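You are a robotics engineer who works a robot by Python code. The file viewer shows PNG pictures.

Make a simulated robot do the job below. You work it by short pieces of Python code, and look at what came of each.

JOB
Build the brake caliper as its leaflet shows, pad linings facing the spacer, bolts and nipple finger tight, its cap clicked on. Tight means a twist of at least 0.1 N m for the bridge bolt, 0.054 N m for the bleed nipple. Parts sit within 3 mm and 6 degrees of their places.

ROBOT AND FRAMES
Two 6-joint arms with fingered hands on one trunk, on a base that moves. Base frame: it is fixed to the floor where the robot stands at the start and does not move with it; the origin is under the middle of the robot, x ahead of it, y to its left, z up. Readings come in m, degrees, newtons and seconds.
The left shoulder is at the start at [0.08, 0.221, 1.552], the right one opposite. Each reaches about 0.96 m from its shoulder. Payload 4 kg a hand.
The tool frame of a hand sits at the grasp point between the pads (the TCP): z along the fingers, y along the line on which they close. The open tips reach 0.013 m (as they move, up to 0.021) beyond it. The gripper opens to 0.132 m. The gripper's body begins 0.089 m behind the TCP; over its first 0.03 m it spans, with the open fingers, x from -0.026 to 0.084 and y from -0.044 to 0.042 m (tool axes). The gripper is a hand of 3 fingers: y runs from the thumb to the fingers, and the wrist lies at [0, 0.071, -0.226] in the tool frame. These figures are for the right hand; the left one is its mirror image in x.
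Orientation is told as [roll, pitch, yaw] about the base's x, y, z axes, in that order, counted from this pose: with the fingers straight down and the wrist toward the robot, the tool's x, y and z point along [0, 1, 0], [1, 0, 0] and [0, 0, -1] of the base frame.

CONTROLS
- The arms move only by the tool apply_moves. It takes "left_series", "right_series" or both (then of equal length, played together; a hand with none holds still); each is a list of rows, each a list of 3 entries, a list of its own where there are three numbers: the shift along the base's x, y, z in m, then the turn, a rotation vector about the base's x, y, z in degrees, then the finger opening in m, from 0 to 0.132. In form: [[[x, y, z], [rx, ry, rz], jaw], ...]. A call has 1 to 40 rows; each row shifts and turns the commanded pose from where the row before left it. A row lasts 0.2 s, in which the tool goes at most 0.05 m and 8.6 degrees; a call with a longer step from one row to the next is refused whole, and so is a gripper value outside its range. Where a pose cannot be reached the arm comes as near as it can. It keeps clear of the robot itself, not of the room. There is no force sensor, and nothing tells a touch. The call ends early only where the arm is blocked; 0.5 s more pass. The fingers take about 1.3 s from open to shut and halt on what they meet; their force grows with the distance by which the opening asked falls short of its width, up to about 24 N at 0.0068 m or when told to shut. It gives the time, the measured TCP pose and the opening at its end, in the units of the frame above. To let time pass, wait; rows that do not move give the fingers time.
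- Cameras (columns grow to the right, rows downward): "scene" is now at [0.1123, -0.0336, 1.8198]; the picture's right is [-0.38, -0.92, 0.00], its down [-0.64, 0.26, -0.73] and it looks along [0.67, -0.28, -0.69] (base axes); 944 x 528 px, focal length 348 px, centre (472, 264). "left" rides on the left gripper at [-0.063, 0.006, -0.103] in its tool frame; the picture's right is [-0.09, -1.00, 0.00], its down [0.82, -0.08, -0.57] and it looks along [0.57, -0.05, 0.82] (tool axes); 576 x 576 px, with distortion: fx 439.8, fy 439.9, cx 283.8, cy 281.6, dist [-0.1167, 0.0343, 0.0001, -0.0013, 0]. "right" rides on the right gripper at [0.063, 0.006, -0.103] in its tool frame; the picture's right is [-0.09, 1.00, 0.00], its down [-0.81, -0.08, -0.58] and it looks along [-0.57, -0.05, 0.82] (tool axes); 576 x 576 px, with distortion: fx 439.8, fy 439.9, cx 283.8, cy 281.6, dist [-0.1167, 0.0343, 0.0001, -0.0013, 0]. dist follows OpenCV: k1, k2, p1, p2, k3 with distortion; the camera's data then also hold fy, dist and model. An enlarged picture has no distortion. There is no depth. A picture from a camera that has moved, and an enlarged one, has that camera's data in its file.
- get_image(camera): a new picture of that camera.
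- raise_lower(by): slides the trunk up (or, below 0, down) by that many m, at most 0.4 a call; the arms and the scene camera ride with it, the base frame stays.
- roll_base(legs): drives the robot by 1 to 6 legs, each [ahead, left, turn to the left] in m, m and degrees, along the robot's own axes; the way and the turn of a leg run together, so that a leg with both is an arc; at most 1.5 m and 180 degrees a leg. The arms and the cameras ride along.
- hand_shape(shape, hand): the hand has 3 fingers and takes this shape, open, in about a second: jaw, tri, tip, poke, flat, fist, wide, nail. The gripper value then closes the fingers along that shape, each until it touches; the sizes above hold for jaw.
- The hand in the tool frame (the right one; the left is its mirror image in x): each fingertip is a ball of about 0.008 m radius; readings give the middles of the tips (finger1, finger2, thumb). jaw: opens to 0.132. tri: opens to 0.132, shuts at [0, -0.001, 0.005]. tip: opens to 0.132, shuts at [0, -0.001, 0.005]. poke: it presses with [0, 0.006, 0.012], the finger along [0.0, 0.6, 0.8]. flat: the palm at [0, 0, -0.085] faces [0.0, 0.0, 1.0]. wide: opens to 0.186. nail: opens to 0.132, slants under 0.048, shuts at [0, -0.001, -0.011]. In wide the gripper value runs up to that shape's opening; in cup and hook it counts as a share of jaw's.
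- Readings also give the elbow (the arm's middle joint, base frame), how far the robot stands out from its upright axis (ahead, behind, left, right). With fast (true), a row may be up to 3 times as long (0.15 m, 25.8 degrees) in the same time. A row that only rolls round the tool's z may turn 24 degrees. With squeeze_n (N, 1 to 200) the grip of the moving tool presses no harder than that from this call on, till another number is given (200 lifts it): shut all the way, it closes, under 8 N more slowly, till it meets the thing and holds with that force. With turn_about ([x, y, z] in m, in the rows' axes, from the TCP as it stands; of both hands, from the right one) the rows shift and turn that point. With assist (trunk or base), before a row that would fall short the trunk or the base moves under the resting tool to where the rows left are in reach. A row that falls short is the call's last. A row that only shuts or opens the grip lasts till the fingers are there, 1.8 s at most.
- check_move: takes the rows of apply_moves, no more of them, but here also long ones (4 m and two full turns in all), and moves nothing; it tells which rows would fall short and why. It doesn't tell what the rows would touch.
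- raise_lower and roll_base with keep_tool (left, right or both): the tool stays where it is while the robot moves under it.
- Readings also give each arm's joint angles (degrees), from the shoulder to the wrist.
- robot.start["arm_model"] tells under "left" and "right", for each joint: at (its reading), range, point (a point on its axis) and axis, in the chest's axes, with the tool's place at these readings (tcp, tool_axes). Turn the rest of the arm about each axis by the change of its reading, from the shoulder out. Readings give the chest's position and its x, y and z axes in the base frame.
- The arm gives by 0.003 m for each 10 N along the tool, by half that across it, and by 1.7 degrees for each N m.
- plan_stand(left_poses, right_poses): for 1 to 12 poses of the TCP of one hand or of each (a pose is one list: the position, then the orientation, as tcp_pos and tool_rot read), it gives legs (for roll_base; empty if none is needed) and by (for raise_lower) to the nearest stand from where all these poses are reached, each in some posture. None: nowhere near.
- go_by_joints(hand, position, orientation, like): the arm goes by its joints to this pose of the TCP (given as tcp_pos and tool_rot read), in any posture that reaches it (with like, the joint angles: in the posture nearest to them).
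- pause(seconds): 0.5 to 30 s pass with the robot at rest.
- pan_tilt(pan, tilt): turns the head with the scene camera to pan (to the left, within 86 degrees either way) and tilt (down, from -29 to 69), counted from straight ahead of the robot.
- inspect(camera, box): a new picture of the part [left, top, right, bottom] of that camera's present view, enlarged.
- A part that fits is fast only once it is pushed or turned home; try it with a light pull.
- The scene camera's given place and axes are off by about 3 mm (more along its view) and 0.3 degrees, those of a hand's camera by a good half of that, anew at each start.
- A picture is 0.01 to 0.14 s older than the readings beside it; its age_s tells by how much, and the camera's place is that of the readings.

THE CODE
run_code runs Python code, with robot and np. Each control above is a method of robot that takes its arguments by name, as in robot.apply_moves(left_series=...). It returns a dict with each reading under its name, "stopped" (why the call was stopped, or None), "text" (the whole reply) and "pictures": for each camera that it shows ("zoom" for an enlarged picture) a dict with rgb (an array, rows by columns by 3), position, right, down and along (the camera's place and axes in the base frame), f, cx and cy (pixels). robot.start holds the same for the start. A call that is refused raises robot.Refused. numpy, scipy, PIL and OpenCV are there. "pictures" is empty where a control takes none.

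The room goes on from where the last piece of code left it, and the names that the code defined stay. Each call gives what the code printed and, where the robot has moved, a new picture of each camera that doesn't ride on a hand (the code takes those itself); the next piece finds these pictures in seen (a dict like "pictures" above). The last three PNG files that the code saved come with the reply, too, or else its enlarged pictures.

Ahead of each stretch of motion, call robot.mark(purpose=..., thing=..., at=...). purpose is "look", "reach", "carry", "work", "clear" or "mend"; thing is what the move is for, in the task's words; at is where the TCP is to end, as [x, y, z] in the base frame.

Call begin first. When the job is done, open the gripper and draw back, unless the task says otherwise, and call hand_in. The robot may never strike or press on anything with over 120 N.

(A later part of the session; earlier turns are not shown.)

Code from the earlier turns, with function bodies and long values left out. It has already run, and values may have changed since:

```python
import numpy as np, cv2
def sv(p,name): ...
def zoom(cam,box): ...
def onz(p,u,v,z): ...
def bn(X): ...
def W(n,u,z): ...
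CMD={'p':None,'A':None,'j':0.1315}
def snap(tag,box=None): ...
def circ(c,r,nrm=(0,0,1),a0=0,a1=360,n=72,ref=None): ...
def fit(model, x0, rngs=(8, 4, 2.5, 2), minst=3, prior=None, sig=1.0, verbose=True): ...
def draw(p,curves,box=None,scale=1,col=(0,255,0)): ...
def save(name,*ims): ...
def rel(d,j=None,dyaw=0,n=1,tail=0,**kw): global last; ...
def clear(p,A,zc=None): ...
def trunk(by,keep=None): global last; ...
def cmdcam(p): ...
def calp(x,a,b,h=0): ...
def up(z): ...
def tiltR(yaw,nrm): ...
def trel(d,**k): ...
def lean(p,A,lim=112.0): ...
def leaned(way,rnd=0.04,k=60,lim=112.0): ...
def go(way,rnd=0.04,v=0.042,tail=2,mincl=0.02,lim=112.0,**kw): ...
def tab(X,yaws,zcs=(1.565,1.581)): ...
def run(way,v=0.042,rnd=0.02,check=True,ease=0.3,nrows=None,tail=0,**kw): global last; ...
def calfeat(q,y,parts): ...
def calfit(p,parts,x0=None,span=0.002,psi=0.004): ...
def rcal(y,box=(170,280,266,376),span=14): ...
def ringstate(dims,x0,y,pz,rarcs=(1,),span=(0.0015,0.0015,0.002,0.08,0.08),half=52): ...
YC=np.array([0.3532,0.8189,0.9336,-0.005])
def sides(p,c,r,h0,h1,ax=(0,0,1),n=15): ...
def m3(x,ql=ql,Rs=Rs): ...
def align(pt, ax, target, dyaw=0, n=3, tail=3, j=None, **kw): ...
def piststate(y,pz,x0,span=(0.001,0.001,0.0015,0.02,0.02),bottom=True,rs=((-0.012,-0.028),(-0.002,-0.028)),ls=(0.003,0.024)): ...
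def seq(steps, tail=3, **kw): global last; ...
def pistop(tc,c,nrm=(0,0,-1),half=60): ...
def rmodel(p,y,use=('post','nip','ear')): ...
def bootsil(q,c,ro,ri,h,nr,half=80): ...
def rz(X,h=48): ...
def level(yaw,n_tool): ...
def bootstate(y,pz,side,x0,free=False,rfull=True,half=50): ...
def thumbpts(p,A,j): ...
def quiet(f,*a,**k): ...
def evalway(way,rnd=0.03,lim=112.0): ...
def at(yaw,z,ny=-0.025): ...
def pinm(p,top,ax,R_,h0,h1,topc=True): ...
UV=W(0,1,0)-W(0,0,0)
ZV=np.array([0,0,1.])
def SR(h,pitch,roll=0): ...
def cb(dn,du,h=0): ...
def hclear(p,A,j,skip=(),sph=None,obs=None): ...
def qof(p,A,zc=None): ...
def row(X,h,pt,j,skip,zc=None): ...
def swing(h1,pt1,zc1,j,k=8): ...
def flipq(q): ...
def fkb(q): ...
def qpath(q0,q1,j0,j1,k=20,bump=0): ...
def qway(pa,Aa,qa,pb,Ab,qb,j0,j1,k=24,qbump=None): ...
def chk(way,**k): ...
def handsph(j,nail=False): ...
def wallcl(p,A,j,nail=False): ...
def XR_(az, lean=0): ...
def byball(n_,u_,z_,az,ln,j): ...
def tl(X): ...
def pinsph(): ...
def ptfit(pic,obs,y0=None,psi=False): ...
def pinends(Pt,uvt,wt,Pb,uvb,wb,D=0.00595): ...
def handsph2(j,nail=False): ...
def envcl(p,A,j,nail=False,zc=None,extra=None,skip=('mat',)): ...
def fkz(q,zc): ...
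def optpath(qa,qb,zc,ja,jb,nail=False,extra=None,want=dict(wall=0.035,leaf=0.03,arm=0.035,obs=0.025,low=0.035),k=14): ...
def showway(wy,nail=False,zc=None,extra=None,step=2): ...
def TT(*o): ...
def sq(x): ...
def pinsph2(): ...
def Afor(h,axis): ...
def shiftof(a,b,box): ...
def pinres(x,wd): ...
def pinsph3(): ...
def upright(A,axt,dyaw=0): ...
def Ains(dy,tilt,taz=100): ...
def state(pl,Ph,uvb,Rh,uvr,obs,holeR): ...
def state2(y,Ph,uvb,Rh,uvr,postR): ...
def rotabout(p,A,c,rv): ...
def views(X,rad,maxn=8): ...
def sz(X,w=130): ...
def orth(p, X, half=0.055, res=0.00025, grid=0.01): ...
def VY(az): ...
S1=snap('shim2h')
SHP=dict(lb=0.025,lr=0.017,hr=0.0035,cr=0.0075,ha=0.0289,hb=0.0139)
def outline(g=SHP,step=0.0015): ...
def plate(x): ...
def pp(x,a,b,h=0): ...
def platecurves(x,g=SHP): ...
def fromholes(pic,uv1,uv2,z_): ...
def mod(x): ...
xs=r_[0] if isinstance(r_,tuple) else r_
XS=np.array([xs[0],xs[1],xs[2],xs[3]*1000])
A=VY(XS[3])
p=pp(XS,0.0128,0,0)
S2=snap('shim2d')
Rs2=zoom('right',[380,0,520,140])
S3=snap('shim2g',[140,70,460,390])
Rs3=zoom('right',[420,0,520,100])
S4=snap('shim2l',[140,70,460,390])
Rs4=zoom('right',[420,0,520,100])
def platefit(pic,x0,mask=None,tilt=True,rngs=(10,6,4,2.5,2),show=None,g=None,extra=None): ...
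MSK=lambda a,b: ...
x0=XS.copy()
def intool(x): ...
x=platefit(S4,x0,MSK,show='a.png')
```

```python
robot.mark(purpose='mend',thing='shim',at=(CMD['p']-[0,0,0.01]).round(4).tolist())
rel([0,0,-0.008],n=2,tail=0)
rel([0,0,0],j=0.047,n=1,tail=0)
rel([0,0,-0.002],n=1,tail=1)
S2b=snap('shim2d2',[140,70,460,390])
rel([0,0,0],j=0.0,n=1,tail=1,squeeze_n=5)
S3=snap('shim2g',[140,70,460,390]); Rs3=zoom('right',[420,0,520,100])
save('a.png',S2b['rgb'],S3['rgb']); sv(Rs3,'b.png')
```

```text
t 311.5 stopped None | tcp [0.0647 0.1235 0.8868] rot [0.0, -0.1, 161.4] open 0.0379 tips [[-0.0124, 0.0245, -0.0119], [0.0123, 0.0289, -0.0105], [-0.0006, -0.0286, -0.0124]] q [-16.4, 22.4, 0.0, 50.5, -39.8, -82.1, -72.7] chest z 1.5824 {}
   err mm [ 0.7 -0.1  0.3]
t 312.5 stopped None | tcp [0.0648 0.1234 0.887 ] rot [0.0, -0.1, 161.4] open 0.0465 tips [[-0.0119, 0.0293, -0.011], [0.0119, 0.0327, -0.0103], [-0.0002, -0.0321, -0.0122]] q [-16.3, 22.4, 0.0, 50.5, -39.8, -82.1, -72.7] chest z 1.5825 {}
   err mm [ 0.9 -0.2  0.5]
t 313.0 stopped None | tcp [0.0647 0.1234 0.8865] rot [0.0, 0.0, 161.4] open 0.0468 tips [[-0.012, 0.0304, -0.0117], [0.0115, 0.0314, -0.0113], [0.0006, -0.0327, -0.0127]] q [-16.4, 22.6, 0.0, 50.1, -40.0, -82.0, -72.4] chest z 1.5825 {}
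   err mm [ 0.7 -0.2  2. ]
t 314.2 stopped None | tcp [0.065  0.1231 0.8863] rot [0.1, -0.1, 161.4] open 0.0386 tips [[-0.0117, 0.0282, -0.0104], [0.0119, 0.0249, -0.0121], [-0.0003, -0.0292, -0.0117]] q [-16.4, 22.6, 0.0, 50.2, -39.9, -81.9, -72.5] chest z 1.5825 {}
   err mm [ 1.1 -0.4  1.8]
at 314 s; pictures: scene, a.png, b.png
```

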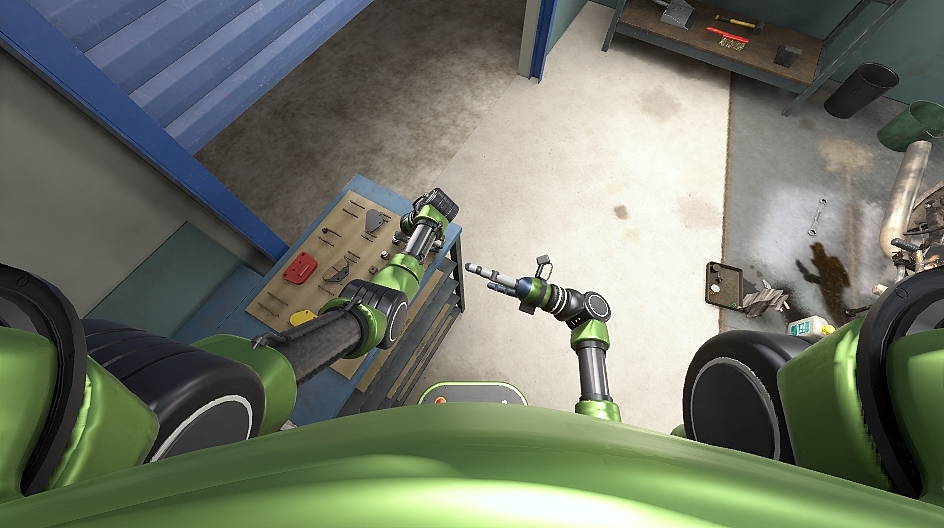

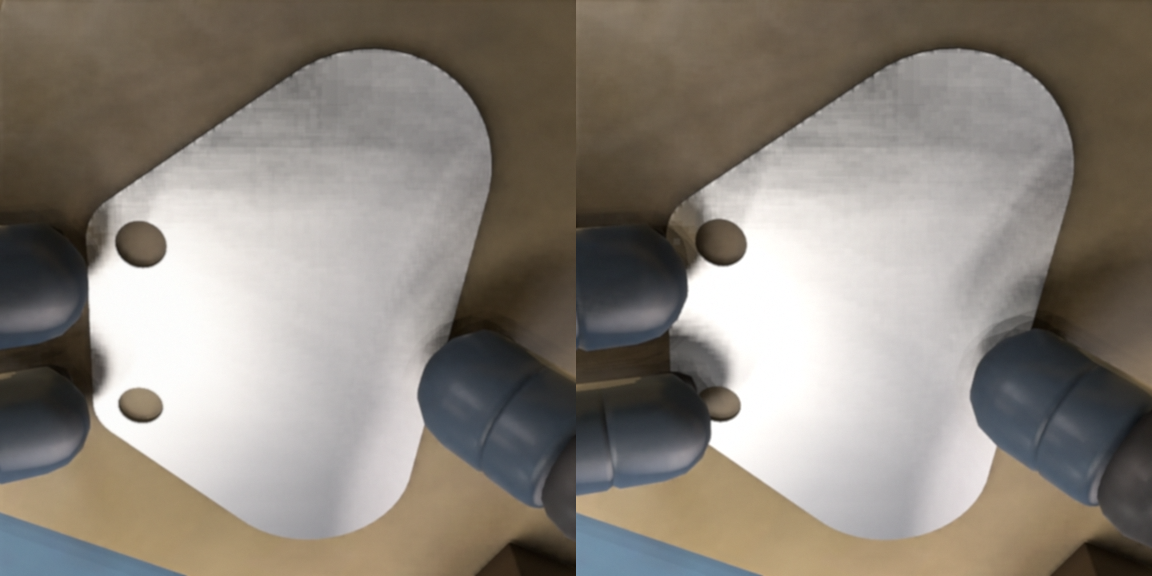

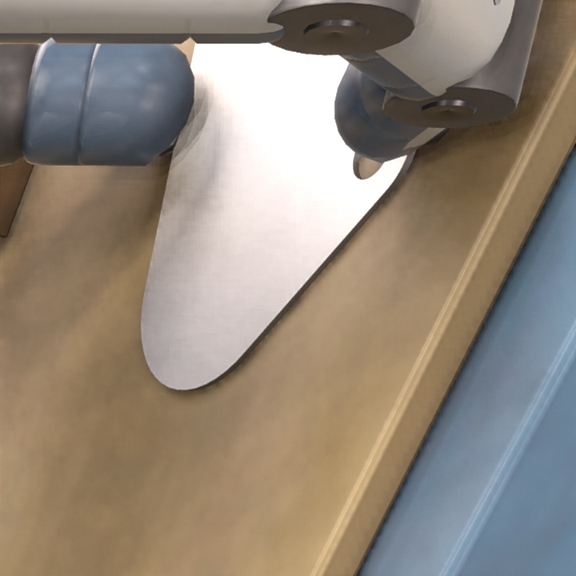

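```python
rel([0,0,0],j=0.047,n=1,tail=0)
p,A=rotabout(CMD['p'],CMD['A'],CMD['p'],0.6*CMD['A'][:,0]); print('fingers z',(A@[0,0.028,0])[2])
run([(p,A,0.047)],nrows=1,tail=1)
rel([0,0,0],j=0.0,n=1,tail=1,squeeze_n=3)
S3=snap('shim2g',[140,70,460,390]); Rs3=zoom('right',[420,0,520,100])
sv(S3,'a.png')
```

```text
t 315.7 stopped None | tcp [0.0625 0.1246 0.8859] rot [0.1, 0.1, 161.4] open 0.0464 tips [[-0.0117, 0.0317, -0.01], [0.012, 0.0291, -0.0116], [0.0003, -0.0332, -0.0112]] q [-16.5, 22.6, 0.0, 50.1, -40.0, -82.0, -72.3] chest z 1.5832 {}
   err mm [-1.5  1.   1.4]
fingers z -0.0002932099552548822
t 316.2 stopped None | tcp [0.0636 0.1226 0.8868] rot [0.0, 0.8, 161.4] open 0.0469 tips [[-0.0117, 0.0317, -0.01], [0.012, 0.0291, -0.0116], [0.0003, -0.0332, -0.0112]] q [-16.7, 22.8, 0.0, 49.6, -40.7, -82.2, -71.9] chest z 1.5832 {}
   err mm (n,u,z) [-0.4 -1.   2.3] rows 2
t 317.3 stopped None | tcp [0.0641 0.1226 0.8868] rot [0.1, 0.7, 161.4] open 0.0349 tips [[-0.0121, 0.0273, -0.0099], [0.0128, 0.018, -0.0111], [0.0007, -0.0295, -0.0123]] q [-16.7, 22.8, 0.0, 49.5, -40.7, -82.1, -72.0] chest z 1.5832 {}
   err mm [ 0.2 -0.9  2.3]
at 317 s; pictures: scene, a.png
```

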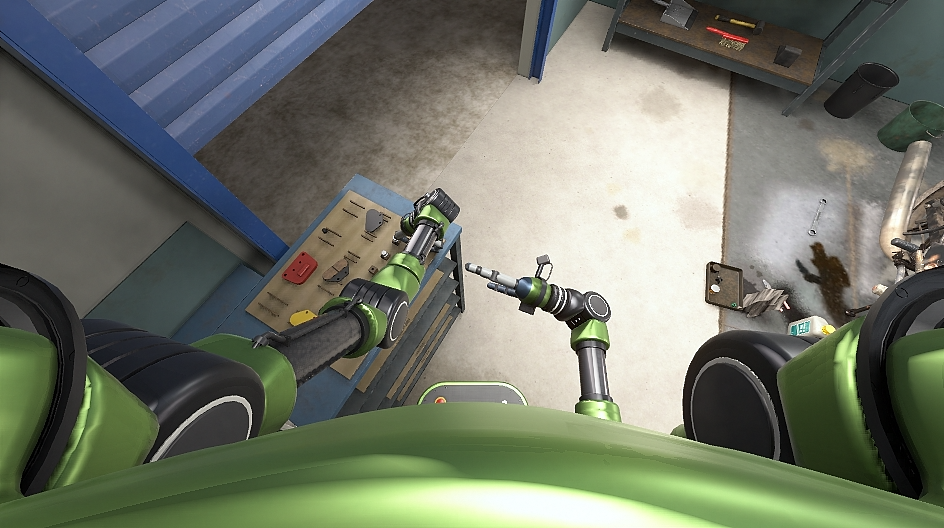

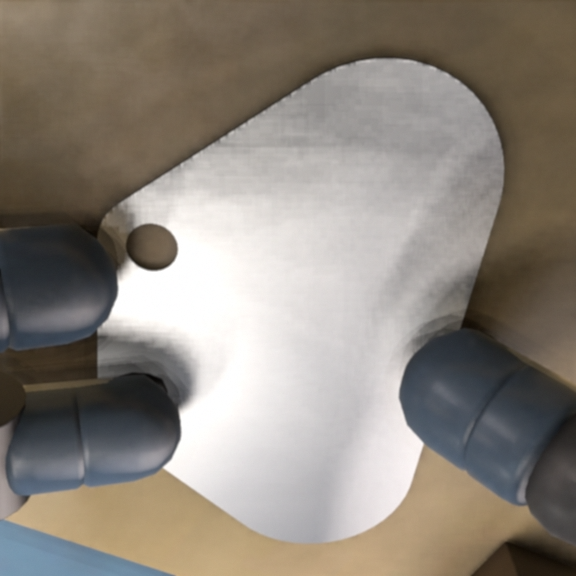

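```python
A=VY(XS[3]); p,A=rotabout(CMD['p'],A,CMD['p'],0.3*A[:,0])
run([(p+[0,0,0.005],A,0.045),(p+[0,0,0.007],A,0.052)],rnd=0.001,nrows=3,tail=2)
S2b=snap('shim2up',[140,70,460,390]); x=platefit(S2b,XS,MSK,tilt=False,rngs=(16,10,6,4,2.5,2)); print(x.round(4)); intool(x)
sv(S2b,'a.png')
```

```text
t 318.5 stopped None | tcp [0.0639 0.1235 0.892 ] rot [0.0, 0.2, 161.4] open 0.0525 tips [[-0.0117, 0.0339, -0.0084], [0.0122, 0.033, -0.0078], [0.0003, -0.0359, -0.0078]] q [-16.5, 22.1, 0.0, 51.8, -40.0, -83.0, -73.1] chest z 1.582 {}
   err mm (n,u,z) [-0.  -0.1  0.5] rows 5
  fit med px 0.02, inliers 172/172
[   0.075     0.128     0.8928 -159.5677]
origin [ 0.0001 -0.0119 -0.0012] holes [ 0.0132  0.0173 -0.0014] [-0.0146  0.0166 -0.0014] normal [-0.    -0.005 -1.   ] a [-0.025  1.    -0.005]
at 319 s; pictures: scene, a.png
```

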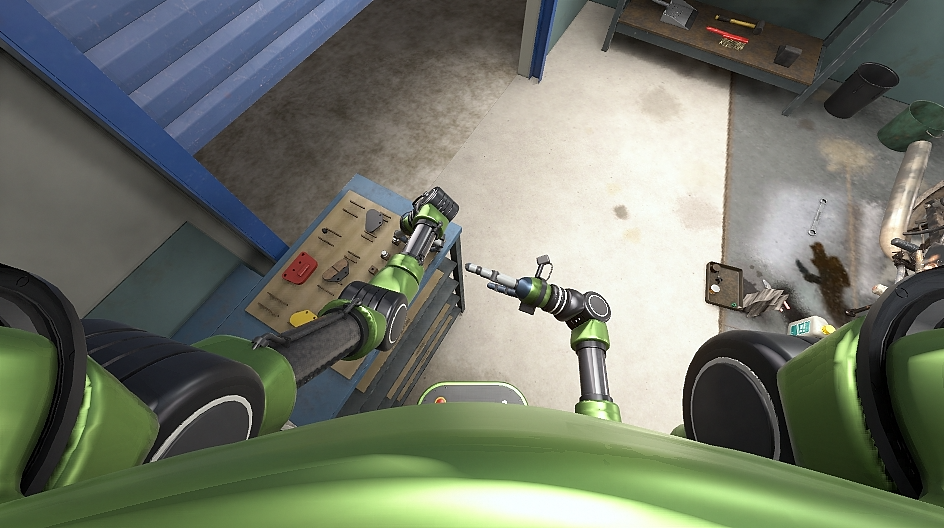

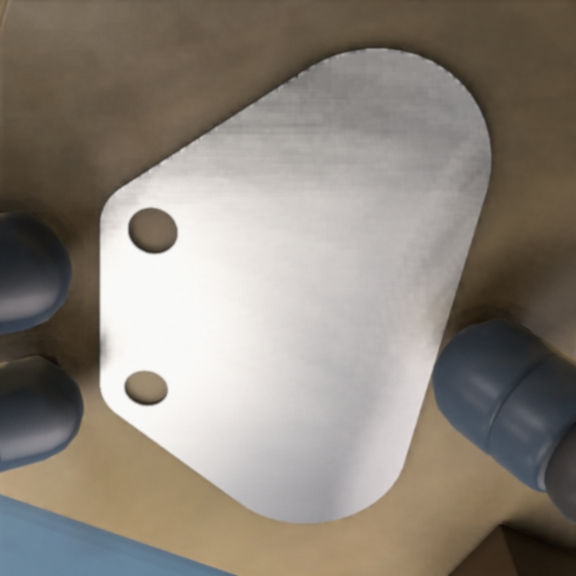

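```python
XS=x.copy(); A=VY(XS[3]); p=pp(XS,0.0122,0,0); p[2]=0.8825; p,A=rotabout(p,A,p,0.3*A[:,0])
run([(p+[0,0,0.008],A,0.052),(p,A,0.052)],rnd=0.001,nrows=4,tail=2)
S2b=snap('shim2d3',[140,70,460,390])
rel([0,0,0],j=0.0,n=1,tail=1,squeeze_n=6)
S3=snap('shim2g',[140,70,460,390]); save('a.png',S2b['rgb'],S3['rgb'])
```

```text
t 319.9 stopped None | tcp [0.0644 0.1233 0.8868] rot [-0.1, 0.3, 160.1] open 0.0508 tips [[-0.0116, 0.0339, -0.0084], [0.0118, 0.0337, -0.0088], [0.0003, -0.0347, -0.0102]] q [-16.5, 22.6, 0.0, 50.2, -40.4, -81.4, -73.5] chest z 1.5827 {}
   err mm (n,u,z) [ 0.8 -0.5  4.3] rows 6
t 321.0 stopped None | tcp [0.0657 0.123  0.8867] rot [-0.1, 0.7, 160.1] open 0.0399 tips [[-0.0115, 0.0264, -0.01], [0.0123, 0.0273, -0.0105], [0.0006, -0.0302, -0.0114]] q [-16.6, 22.7, 0.0, 49.6, -40.9, -81.2, -73.1] chest z 1.5826 {}
   err mm [ 2.1 -0.7  4.2]
at 321 s; pictures: scene, a.png
```

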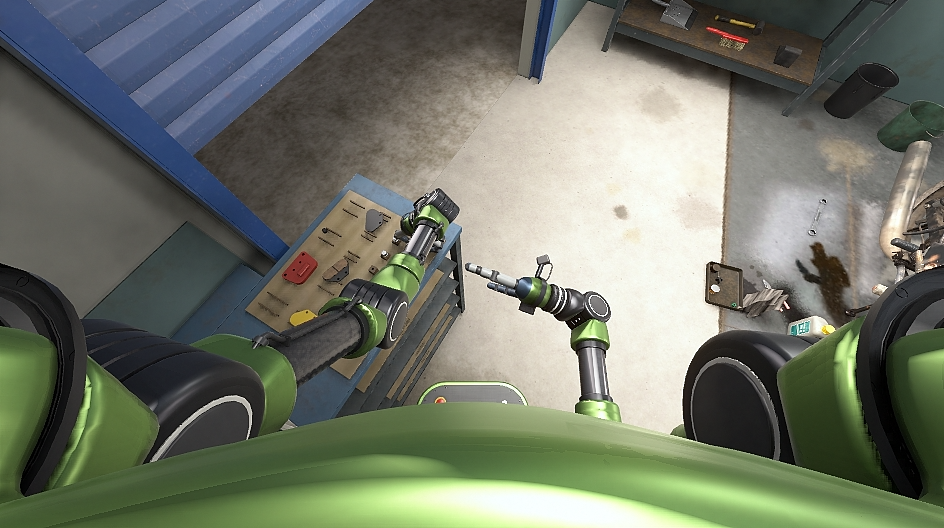

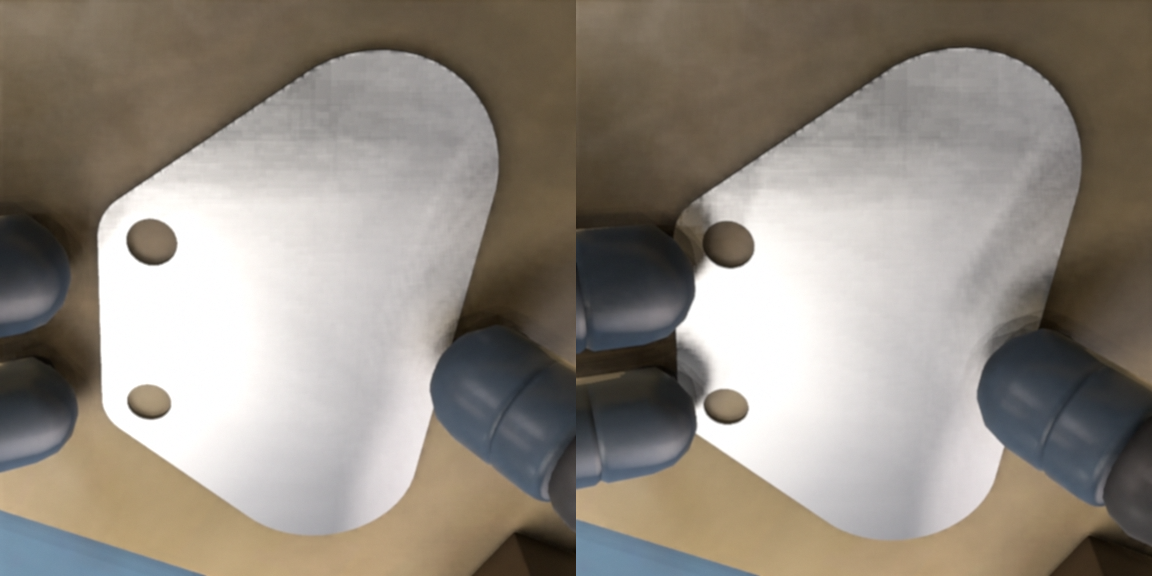

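```python
robot.mark(purpose='carry',thing='shim',at=calp(YC,0.012,0,0.002).round(4).tolist())
rel([0,0,0.016],n=3,tail=2)
S4=snap('shim2l',[140,70,460,390]); x0=XS.copy(); x0[2]+=0.011
x=platefit(S4,x0,MSK,show='a.png',rngs=(16,10,6,4,2.5,2)); print(x.round(4)); PO,PM=intool(x)
def platesph(PO,PM,th=0.001): return np.array([[*(PO+PM@[a,b,-th/2]),max(th/2,0.001)] for a,b in outline()[::4]])
def placepose(y,h,PO,PM):
    # pose that puts the plate's fitted face at height h above the caliper top
    Mw=plate([0,0,0,np.degrees(y[3])])[1]; A=Mw@PM.T; return calp(y,0,0,h)-A@PO,A
def leanR(p,A,deg,about=None):
    sh=W(-0.115,0.583,0); d=(p-sh)*[1,1,0]; d/=np.linalg.norm(d)
    return rotabout(p,A,p if about is None else about,deg*np.cross(d,ZV))
pf,Af=placepose(YC,0.051,PO,PM); print(bn(pf),qof(pf,Af),clear(pf,Af))
pv,Av=leanR(pf+[0,0,0.018]-0.02*UV,Af,7); print(qof(pv,Av),clear(pv,Av))
pA=CMD['p']+[0,0,0.05]; qa=qof(pA,CMD['A']); qb=qof(pv,Av)
wy=[(pA,CMD['A'],0.0)]+qway(pA,CMD['A'],qa,pv,Av,qb,0,0,k=20)+[(pf,Af,0.0)]
showway([(p,A,0.04) for p,A,j in wy],True,extra=platesph(PO,PM))
```

```text
t 322.2 stopped None | tcp [0.0638 0.1234 0.898 ] rot [-0.2, 0.3, 160.0] open 0.0406 tips [[-0.0123, 0.0279, -0.0111], [0.0121, 0.0287, -0.0111], [0.0006, -0.0302, -0.0114]] q [-16.5, 21.3, 0.0, 54.2, -40.1, -83.5, -75.3] chest z 1.5829 {}
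   err mm [ 0.2 -0.3 -0.5]
  fit med px 0.02, inliers 167/172
[   0.0747    0.1294    0.9052 -159.4316   -0.1923   -0.6637]
origin [-0.0014 -0.0124 -0.0066] holes [ 0.0126  0.0165 -0.007 ] [-0.0152  0.0166 -0.0071] normal [ 0.003 -0.017 -1.   ] a [ 0.002  1.    -0.017]
[0.3655 0.8202 0.9778] [  83.1234   45.7375    0.       25.106   -16.1248 -108.8047  -23.2283] {'cl': np.float64(0.08670649976592668), 'q6': np.float64(108.80474205017971), 'D': np.float64(0.7163525554936844), 'q1': np.float64(83.1234196443092), 'q4': np.float64(25.106034575882045)}
[  81.2183   32.1652    0.       54.0032  -16.2106 -117.3415  -23.7496] {'cl': np.float64(0.05986208770823034), 'q6': np.float64(117.34152834514852), 'D': np.float64(0.673382847599881), 'q1': np.float64(81.2183416525088), 'q4': np.float64(54.003215486088386)}
[0.064 0.124 0.948] pitch 90 {'wall': 0.325, 'leaf': 0.467, 'arm': 0.319, 'obs': 0.042, 'low': 0.061}
[0.135 0.152 0.951] pitch 88 {'wall': 0.262, 'leaf': 0.44, 'arm': 0.3, 'obs': 0.035, 'low': 0.063}
[0.202 0.192 0.954] pitch 86 {'wall': 0.207, 'leaf': 0.409, 'arm': 0.278, 'obs': 0.044, 'low': 0.065}
[0.263 0.244 0.957] pitch 85 {'wall': 0.153, 'leaf': 0.351, 'arm': 0.253, 'obs': 0.046, 'low': 0.068}
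[0.316 0.307 0.962] pitch 83 {'wall': 0.102, 'leaf': 0.292, 'arm': 0.225, 'obs': 0.044, 'low': 0.072}
[0.359 0.378 0.966] pitch 83 {'wall': 0.063, 'leaf': 0.234, 'arm': 0.197, 'obs': 0.048, 'low': 0.076}
[0.39  0.458 0.971] pitch 82 {'wall': 0.023, 'leaf': 0.178, 'arm': 0.167, 'obs': 0.064, 'low': 0.081}
[0.406 0.543 0.977] pitch 82 {'wall': 0.039, 'leaf': 0.131, 'arm': 0.125, 'obs': 0.124, 'low': 0.086}
[0.408 0.63  0.983] pitch 82 {'wall': 0.027, 'leaf': 0.1, 'arm': 0.086, 'obs': 0.1, 'low': 0.092}
[0.394 0.717 0.989] pitch 83 {'wall': 0.03, 'leaf': 0.081, 'arm': 0.06, 'obs': 0.03, 'low': 0.099}
[0.365 0.8   0.996] pitch 84 {'wall': 0.05, 'leaf': 0.053, 'arm': 0.06, 'obs': 0.026, 'low': 0.106}
[0.365 0.82  0.978] pitch 89 {'wall': 0.025, 'leaf': 0.056, 'arm': 0.087, 'obs': 0.006, 'low': 0.09}
at 322 s; pictures: scene, a.png
```

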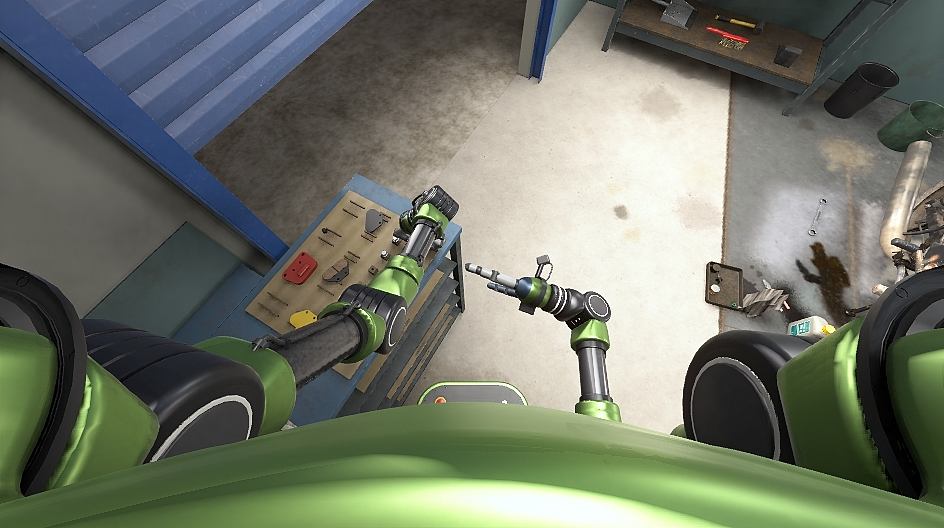

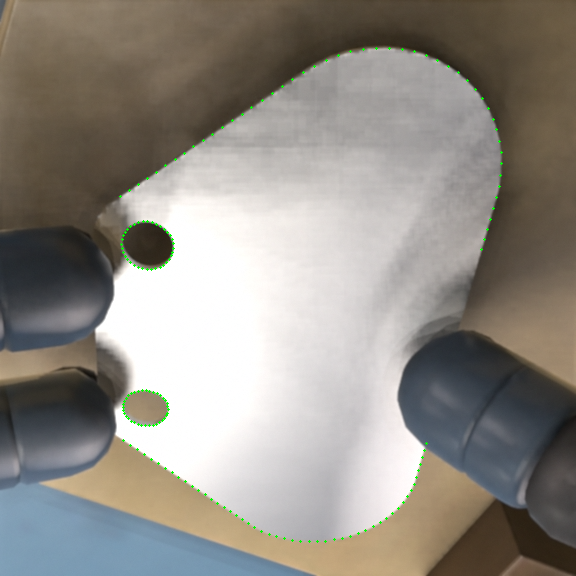

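```python
for dy in(-40,-30,-20,-10,0):
    o=[]
    for dz,du in((0.02,-0.04),(0.012,-0.02),(0.006,-0.005),(0,0)):
        p,A=rotabout(pf+[0,0,dz]+du*UV,Af,pf+[0,0,dz]+du*UV,dy*ZV); c=clear(p,A); o.append('--' if c is None else '%.0f/%.3f'%(c['q6'],c['cl']))
    print(dy,o)
pv,Av=rotabout(pf+[0,0,0.018]-0.05*UV,Af,pf-0.05*UV,-42*ZV)
qb=qof(pv,Av)
pm,Am=rotabout(pf+[0,0,0.004]-0.006*UV,Af,pf,-18*ZV)
wy=[(pA,CMD['A'],0.0)]+qway(pA,CMD['A'],qa,pv,Av,qb,0,0,k=20)+[(pm,Am,0.0),(pf,Af,0.0)]
showway([(p,A,0.04) for p,A,j in wy],True,extra=platesph(PO,PM),step=3); print(chk(wy,rnd=0.012))
```

```text
-40 ['109/0.053', '106/0.054', '103/0.057', '102/0.057']
-30 ['113/0.059', '110/0.062', '107/0.066', '105/0.067']
-20 ['116/0.066', '112/0.071', '109/0.076', '107/0.078']
-10 ['118/0.072', '115/0.078', '111/0.085', '109/0.088']
0 ['120/0.077', '116/0.085', '112/0.089', '109/0.087']
[0.064 0.124 0.948] pitch 90 {'wall': 0.325, 'leaf': 0.467, 'arm': 0.319, 'obs': 0.042, 'low': 0.061}
code165:26: RuntimeWarning: invalid value encountered in arcsin
  print(np.round(bn(p),3),'pitch %.0f'%np.degrees(np.arcsin(-A[2,2])),{k:round(float(v),3) for k,v in envcl(p,A,j,nail,zc,extra).items()})
[0.167 0.175 0.955] pitch nan {'wall': 0.231, 'leaf': 0.422, 'arm': 0.291, 'obs': 0.04, 'low': 0.068}
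[0.257 0.249 0.961] pitch nan {'wall': 0.155, 'leaf': 0.358, 'arm': 0.257, 'obs': 0.054, 'low': 0.074}
[0.327 0.344 0.968] pitch nan {'wall': 0.089, 'leaf': 0.273, 'arm': 0.219, 'obs': 0.053, 'low': 0.081}
[0.375 0.453 0.975] pitch nan {'wall': 0.042, 'leaf': 0.193, 'arm': 0.18, 'obs': 0.062, 'low': 0.088}
[0.395 0.571 0.982] pitch nan {'wall': 0.048, 'leaf': 0.133, 'arm': 0.124, 'obs': 0.135, 'low': 0.095}
[0.387 0.692 0.99 ] pitch 90 {'wall': 0.036, 'leaf': 0.098, 'arm': 0.069, 'obs': 0.048, 'low': 0.103}
[0.364 0.815 0.982] pitch 89 {'wall': 0.031, 'leaf': 0.058, 'arm': 0.075, 'obs': 0.009, 'low': 0.094}
[0.365 0.82  0.978] pitch 89 {'wall': 0.025, 'leaf': 0.056, 'arm': 0.087, 'obs': 0.006, 'low': 0.09}
(35, 'every row is in reach\nleft fingertips at the last pose, as now bent (base frame): [[1.216, -0.028, 0.989], [1.232, -0.009, 0.989], [1.18, 0.019, 0.991]]')
at 322 s; pictures: scene
```

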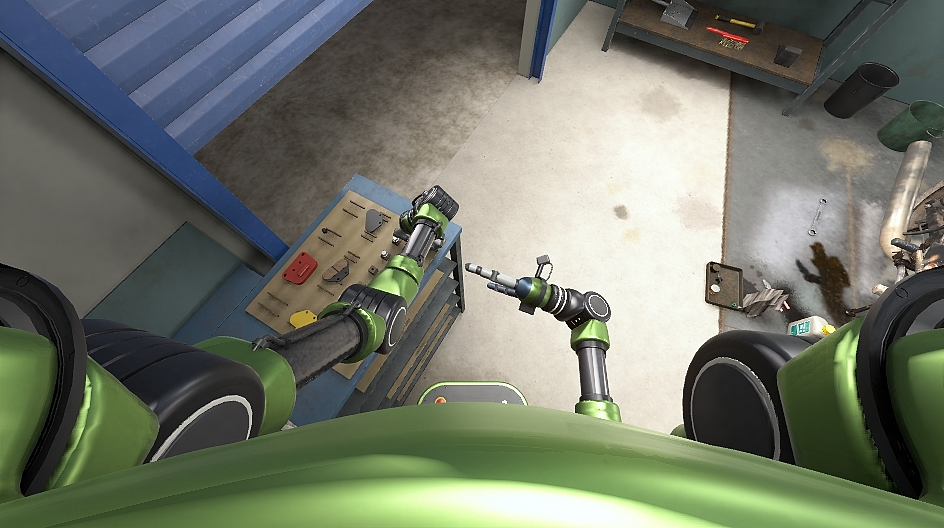

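```python
wy=wy[:-2]+[(pm+[0,0,0.003],Am,0.0),(pf+[0,0,0.002],Af,0.0)]
run(wy,rnd=0.012,tail=2)
H1=snap('shimhov'); sv(H1,'a.png')
H1z=snap('shimhovz',[140,130,340,330]); sv(H1z,'b.png')
Rh2=rz(calp(YC,0.01,0,0.035),36); sv(Rh2,'c.png')
```

```text
t 330.6 stopped None | tcp [0.3661 0.8207 0.9809] rot [0.1, 1.3, -41.1] open 0.0404 tips [[-0.0123, 0.0279, -0.0111], [0.0121, 0.0287, -0.0111], [0.0006, -0.0294, -0.0121]] q [83.4, 44.4, 0.0, 28.7, -16.6, -110.8, -24.5] chest z 1.583 {}
   err mm (n,u,z) [0.6 0.4 1.1] rows 37
at 331 s; pictures: scene, a.png, b.png, c.png
```

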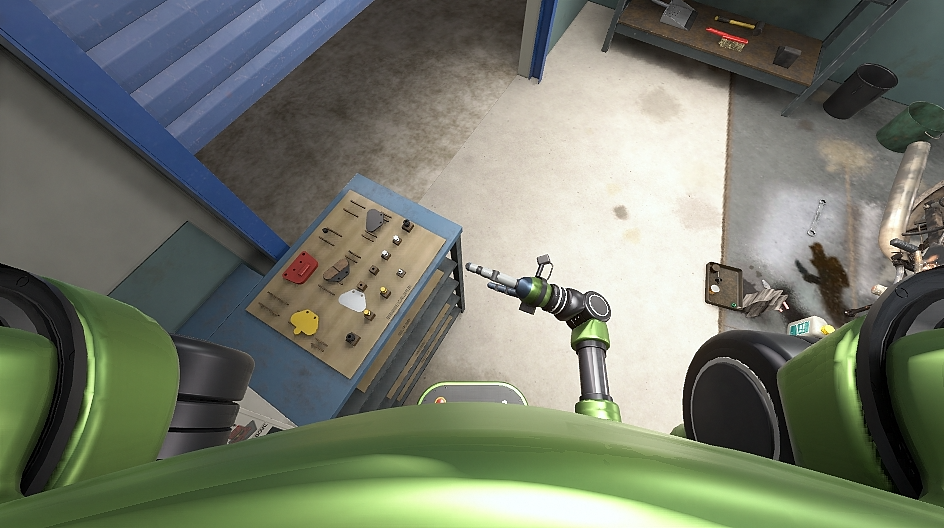

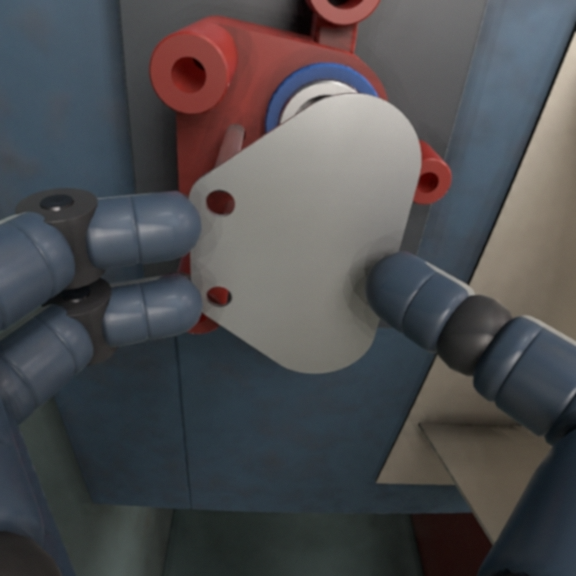

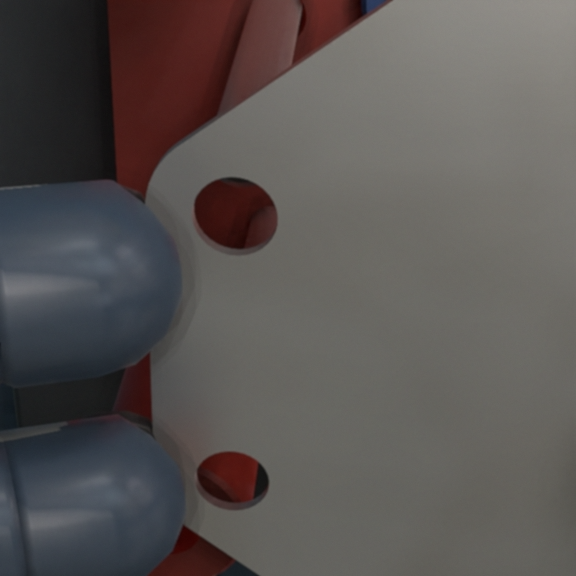

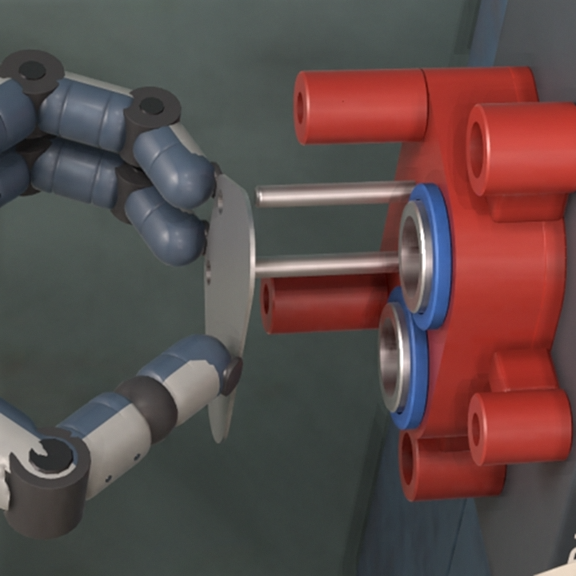

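```python
Hc=snap('cal_top',[130,0,470,340])
y0=ptfit(H1,[((0.0388,-0.0378,0.033),(188,73)),((-0.0438,0,-0.0059),(428,181)),((0.0289,-0.0139,0),(235,131))],YC)
yc,mm_=calfit(Hc,['postR','postoR',('nip',90,270)],y0,span=0.001)[:2]; print(yc.round(4))
x0=np.r_[bn(CMD['p']+CMD['A']@PO),0,0,0]
x=platefit(Hc if False else snap('pl',[140,70,460,390]),x0,MSK); print(x.round(4)); intool(x)
for s in(-1,1): print('hole-pin mm',((bn(pp(x,0.0289,s*0.0139))-bn(calp(yc,0.0289,s*0.0139,0.044)))*1000).round(1))
save('a.png',draw(cmdcam(Hc),[m[1] for m in mm_]+[circ(calp(yc,0.0289,-0.0139,0),0.0033),circ(calp(yc,0,-0.0204,0.004),0.0193),circ(calp(yc,-0.002,-0.0616,-0.0041),0.0072)]))
save('b.png',draw(cmdcam(H1z),[circ(calp(yc,0.0289,s*0.0139,h_),0.003) for s in(1,-1) for h_ in(0,0.043)]))
```

```text
ptfit [ 0.353   0.818   0.9336 -0.005 ] [ 0.1 -0.6 -0.2 -0.2  0.1  0.9]
  fit med px 0.75, inliers 54/105
[ 0.353   0.8185  0.9337 -0.006 ]
  fit med px 0.04, inliers 160/172
[ 0.3529  0.8197  0.9868 -0.6979  0.2869  0.3256]
origin [-0.0007 -0.0127 -0.0068] holes [ 0.0131  0.0163 -0.0071] [-0.0147  0.0162 -0.0071] normal [-0.002 -0.011 -1.   ] a [-0.005  1.    -0.011]
hole-pin mm [-0.2  1.   8.9]
hole-pin mm [-0.  1.  9.]
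at 331 s; pictures: a.png, b.png
```

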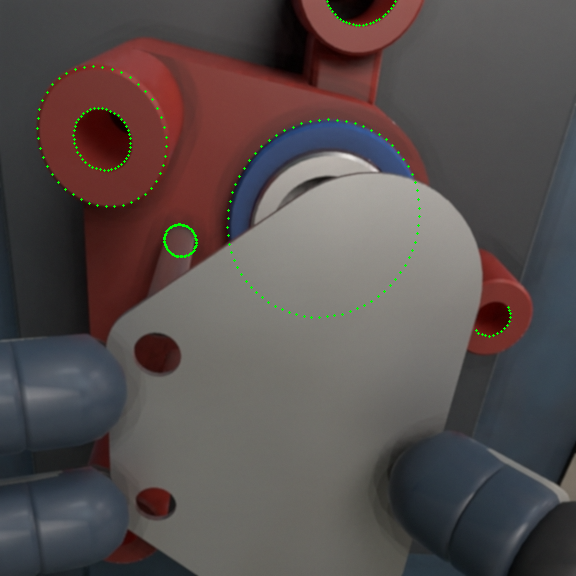

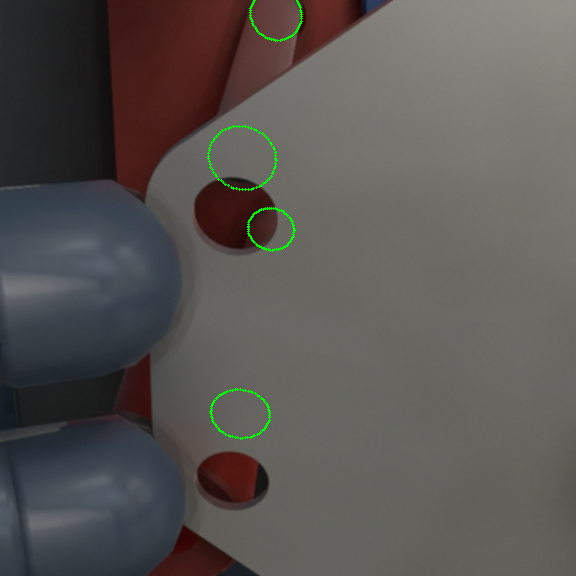

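```python
rel([0.0003,-0.0014,-0.006],n=2,tail=3)
H1z=snap('shimhovz',[170,175,310,315]); sv(H1z,'b.png')
Rh2=rz(calp(YC,0.02,0,0.04),20); sv(Rh2,'c.png')
```

```text
t 331.7 stopped None | tcp [0.3659 0.8196 0.9739] rot [0.1, 1.3, -41.1] open 0.0404 tips [[-0.0123, 0.0279, -0.0111], [0.0121, 0.0287, -0.0111], [0.0006, -0.0294, -0.0121]] q [83.3, 45.4, 0.0, 25.7, -16.3, -108.9, -23.8] chest z 1.583 {}
   err mm [0.1 0.8 0.1]
at 332 s; pictures: scene, b.png, c.png
```

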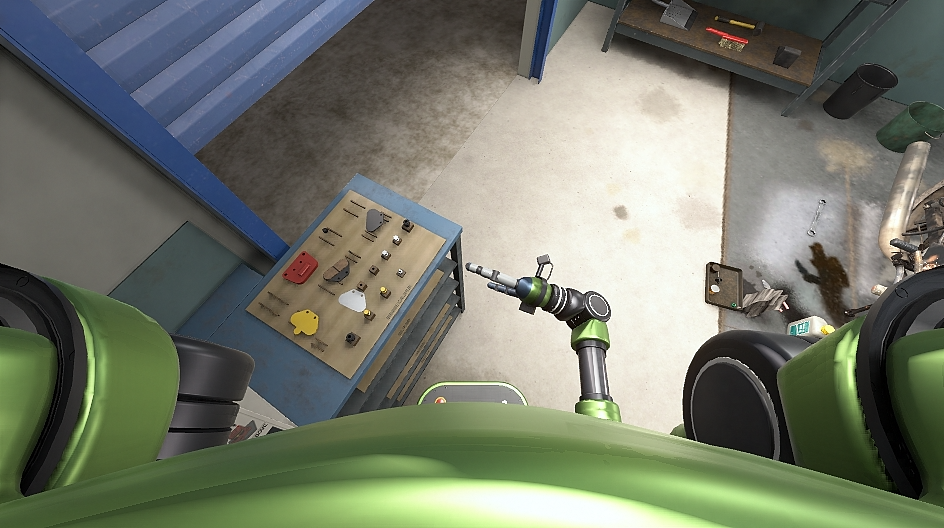

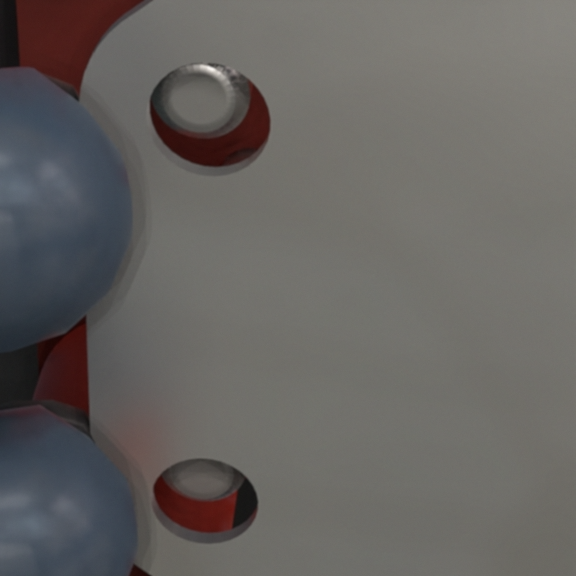

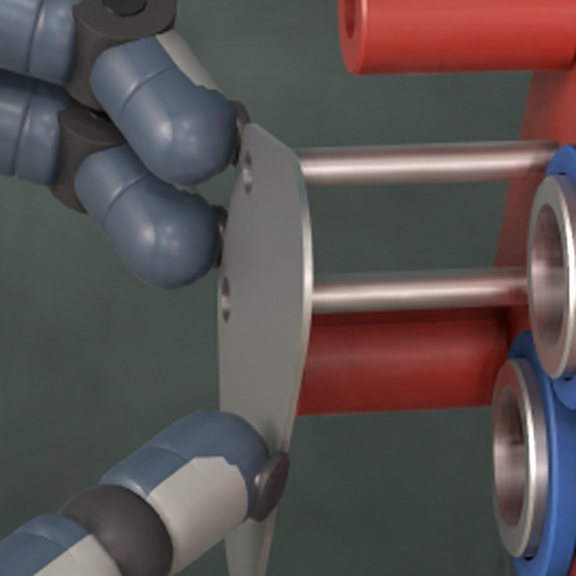

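```python
seq([(0.0007,0,-0.001),(0,0,-0.002),(0,0,-0.003)],tail=3)
H1z=snap('shimthr',[170,175,310,315]); sv(H1z,'b.png')
```

```text
t 333.2 stopped None | tcp [0.3673 0.8187 0.968 ] rot [0.0, 1.3, -41.1] open 0.0414 tips [[-0.0123, 0.0289, -0.0094], [0.0121, 0.0287, -0.0111], [-0.0003, -0.0287, -0.0127]] q [83.2, 49.1, 0.0, 17.2, -15.9, -104.3, -22.3] chest z 1.583 {}
   err mm [ 0.9 -0.1  0.2] cmd z 0.9678
at 333 s; pictures: scene, b.png
```

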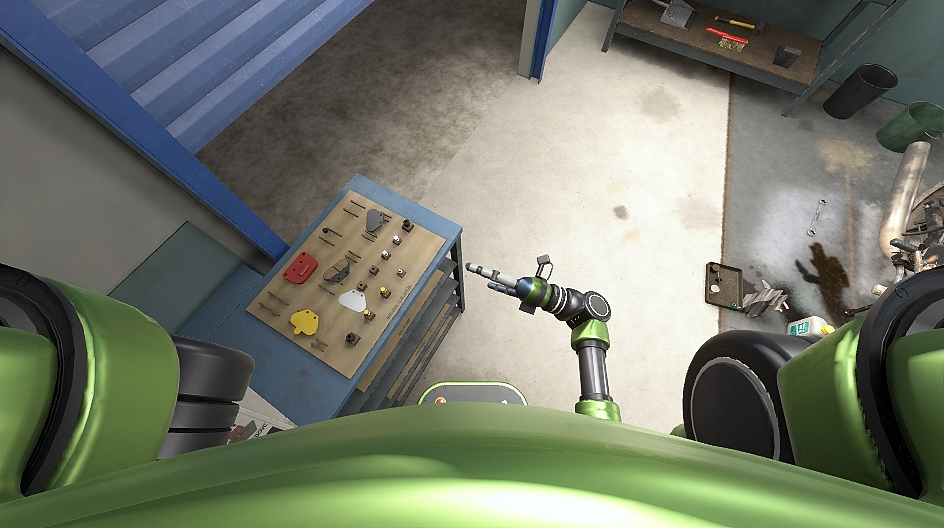

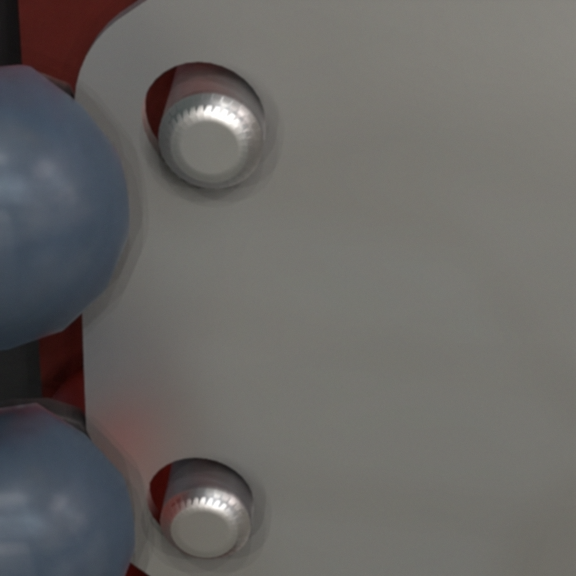

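```python
rel([-0.0007,0,0],n=1,tail=0)
trunk(-0.032,'right')
H2=snap('shimdown',[130,40,470,380]); sv(H2,'a.png')
Rh2=rz(calp(YC,0.01,0,0.015),24); sv(Rh2,'c.png')
```

```text
t 333.5 stopped None | tcp [0.3672 0.819  0.9679] rot [0.0, 1.3, -41.1] open 0.0414 tips [[-0.0123, 0.0289, -0.0094], [0.0121, 0.0287, -0.0111], [-0.0003, -0.0287, -0.0127]] q [83.3, 49.2, 0.0, 17.1, -15.9, -104.3, -22.3] chest z 1.5829 {}
   err mm [1.4 0.2 0.1]
t 334.8 stopped None | tcp [0.3661 0.8202 0.9355] rot [0.1, 1.3, -41.1] open 0.0405 tips [[-0.0118, 0.0277, -0.0111], [0.0121, 0.0287, -0.0111], [-0.0003, -0.0287, -0.0127]] q [83.3, 48.4, 0.0, 18.8, -16.0, -105.2, -22.6] chest z 1.5511 {}
   err mm [ 0.3  1.3 -0.3] [-0.803, 0.037]
at 335 s; pictures: scene, a.png, c.png
```

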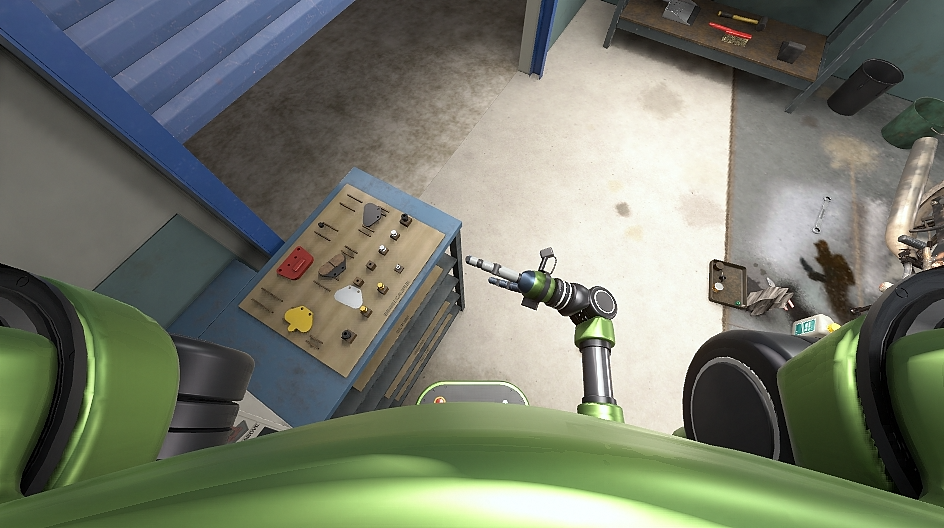

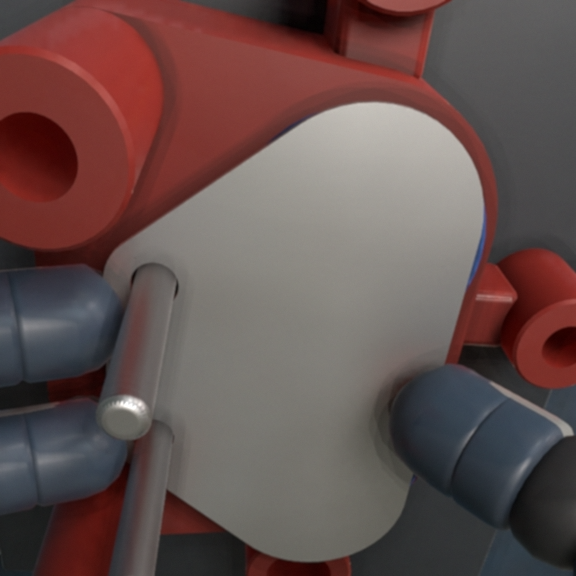

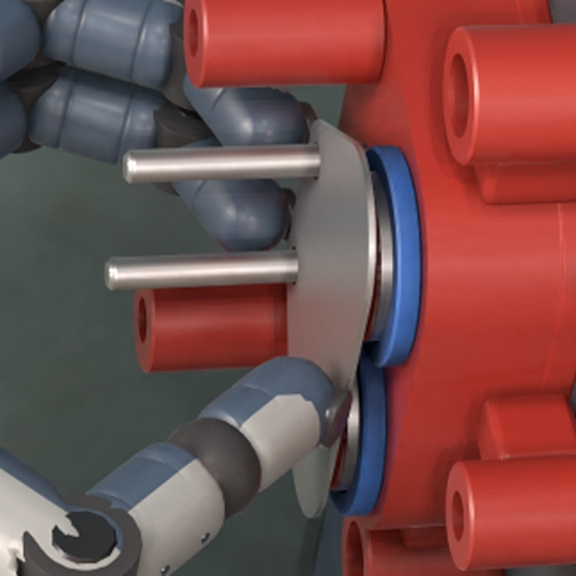

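```python
robot.mark(purpose='clear',thing='shim',at=(CMD['p']+[0,0,0.035]).round(4).tolist())
rel([0,0,0],j=0.051,n=1,tail=0)
trunk(0.035,'right')
H3=snap('shimdone',[130,0,470,340]); sv(H3,'a.png')
x=platefit(H3,np.r_[bn(calp(YC,0,0,0.008)),0,0,0],lambda a,b:a<0.03); print(x.round(4),(x[:3]-yc[:3]).round(4))
Rh2=rz(calp(YC,0.01,0,0.015),24); sv(Rh2,'c.png')
# pad 1 from the head camera
Zp=sz(W(0.23,0.32,0.9),70); Rp=rz(W(0.23,0.32,0.9),45); save('b.png',Zp['rgb'][:, 200:776][:528],Rp['rgb'][:528])
```

```text
t 335.8 stopped None | tcp [0.3662 0.8201 0.9355] rot [0.1, 1.3, -41.1] open 0.0507 tips [[-0.0113, 0.0328, -0.0088], [0.012, 0.0336, -0.0087], [0.0003, -0.0343, -0.0098]] q [83.3, 48.4, 0.0, 18.7, -16.0, -105.1, -22.6] chest z 1.5511 {}
   err mm [ 0.4  1.2 -0.3]
t 337.0 stopped None | tcp [0.3663 0.8182 0.9707] rot [0.1, 1.3, -41.1] open 0.051 tips [[-0.0113, 0.0328, -0.0088], [0.012, 0.0336, -0.0087], [-0.0003, -0.0354, -0.0101]] q [83.3, 48.0, 0.0, 19.5, -16.0, -105.4, -22.7] chest z 1.5846 {}
   err mm [ 0.5 -0.6 -0.1] [-0.838, 0.002]
  fit med px 0.03, inliers 159/188
[ 0.3541  0.8186  0.9423 -0.6856  0.2809 -0.1488] [0.0011 0.0001 0.0086]
at 337 s; pictures: scene, a.png, c.png, b.png
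```

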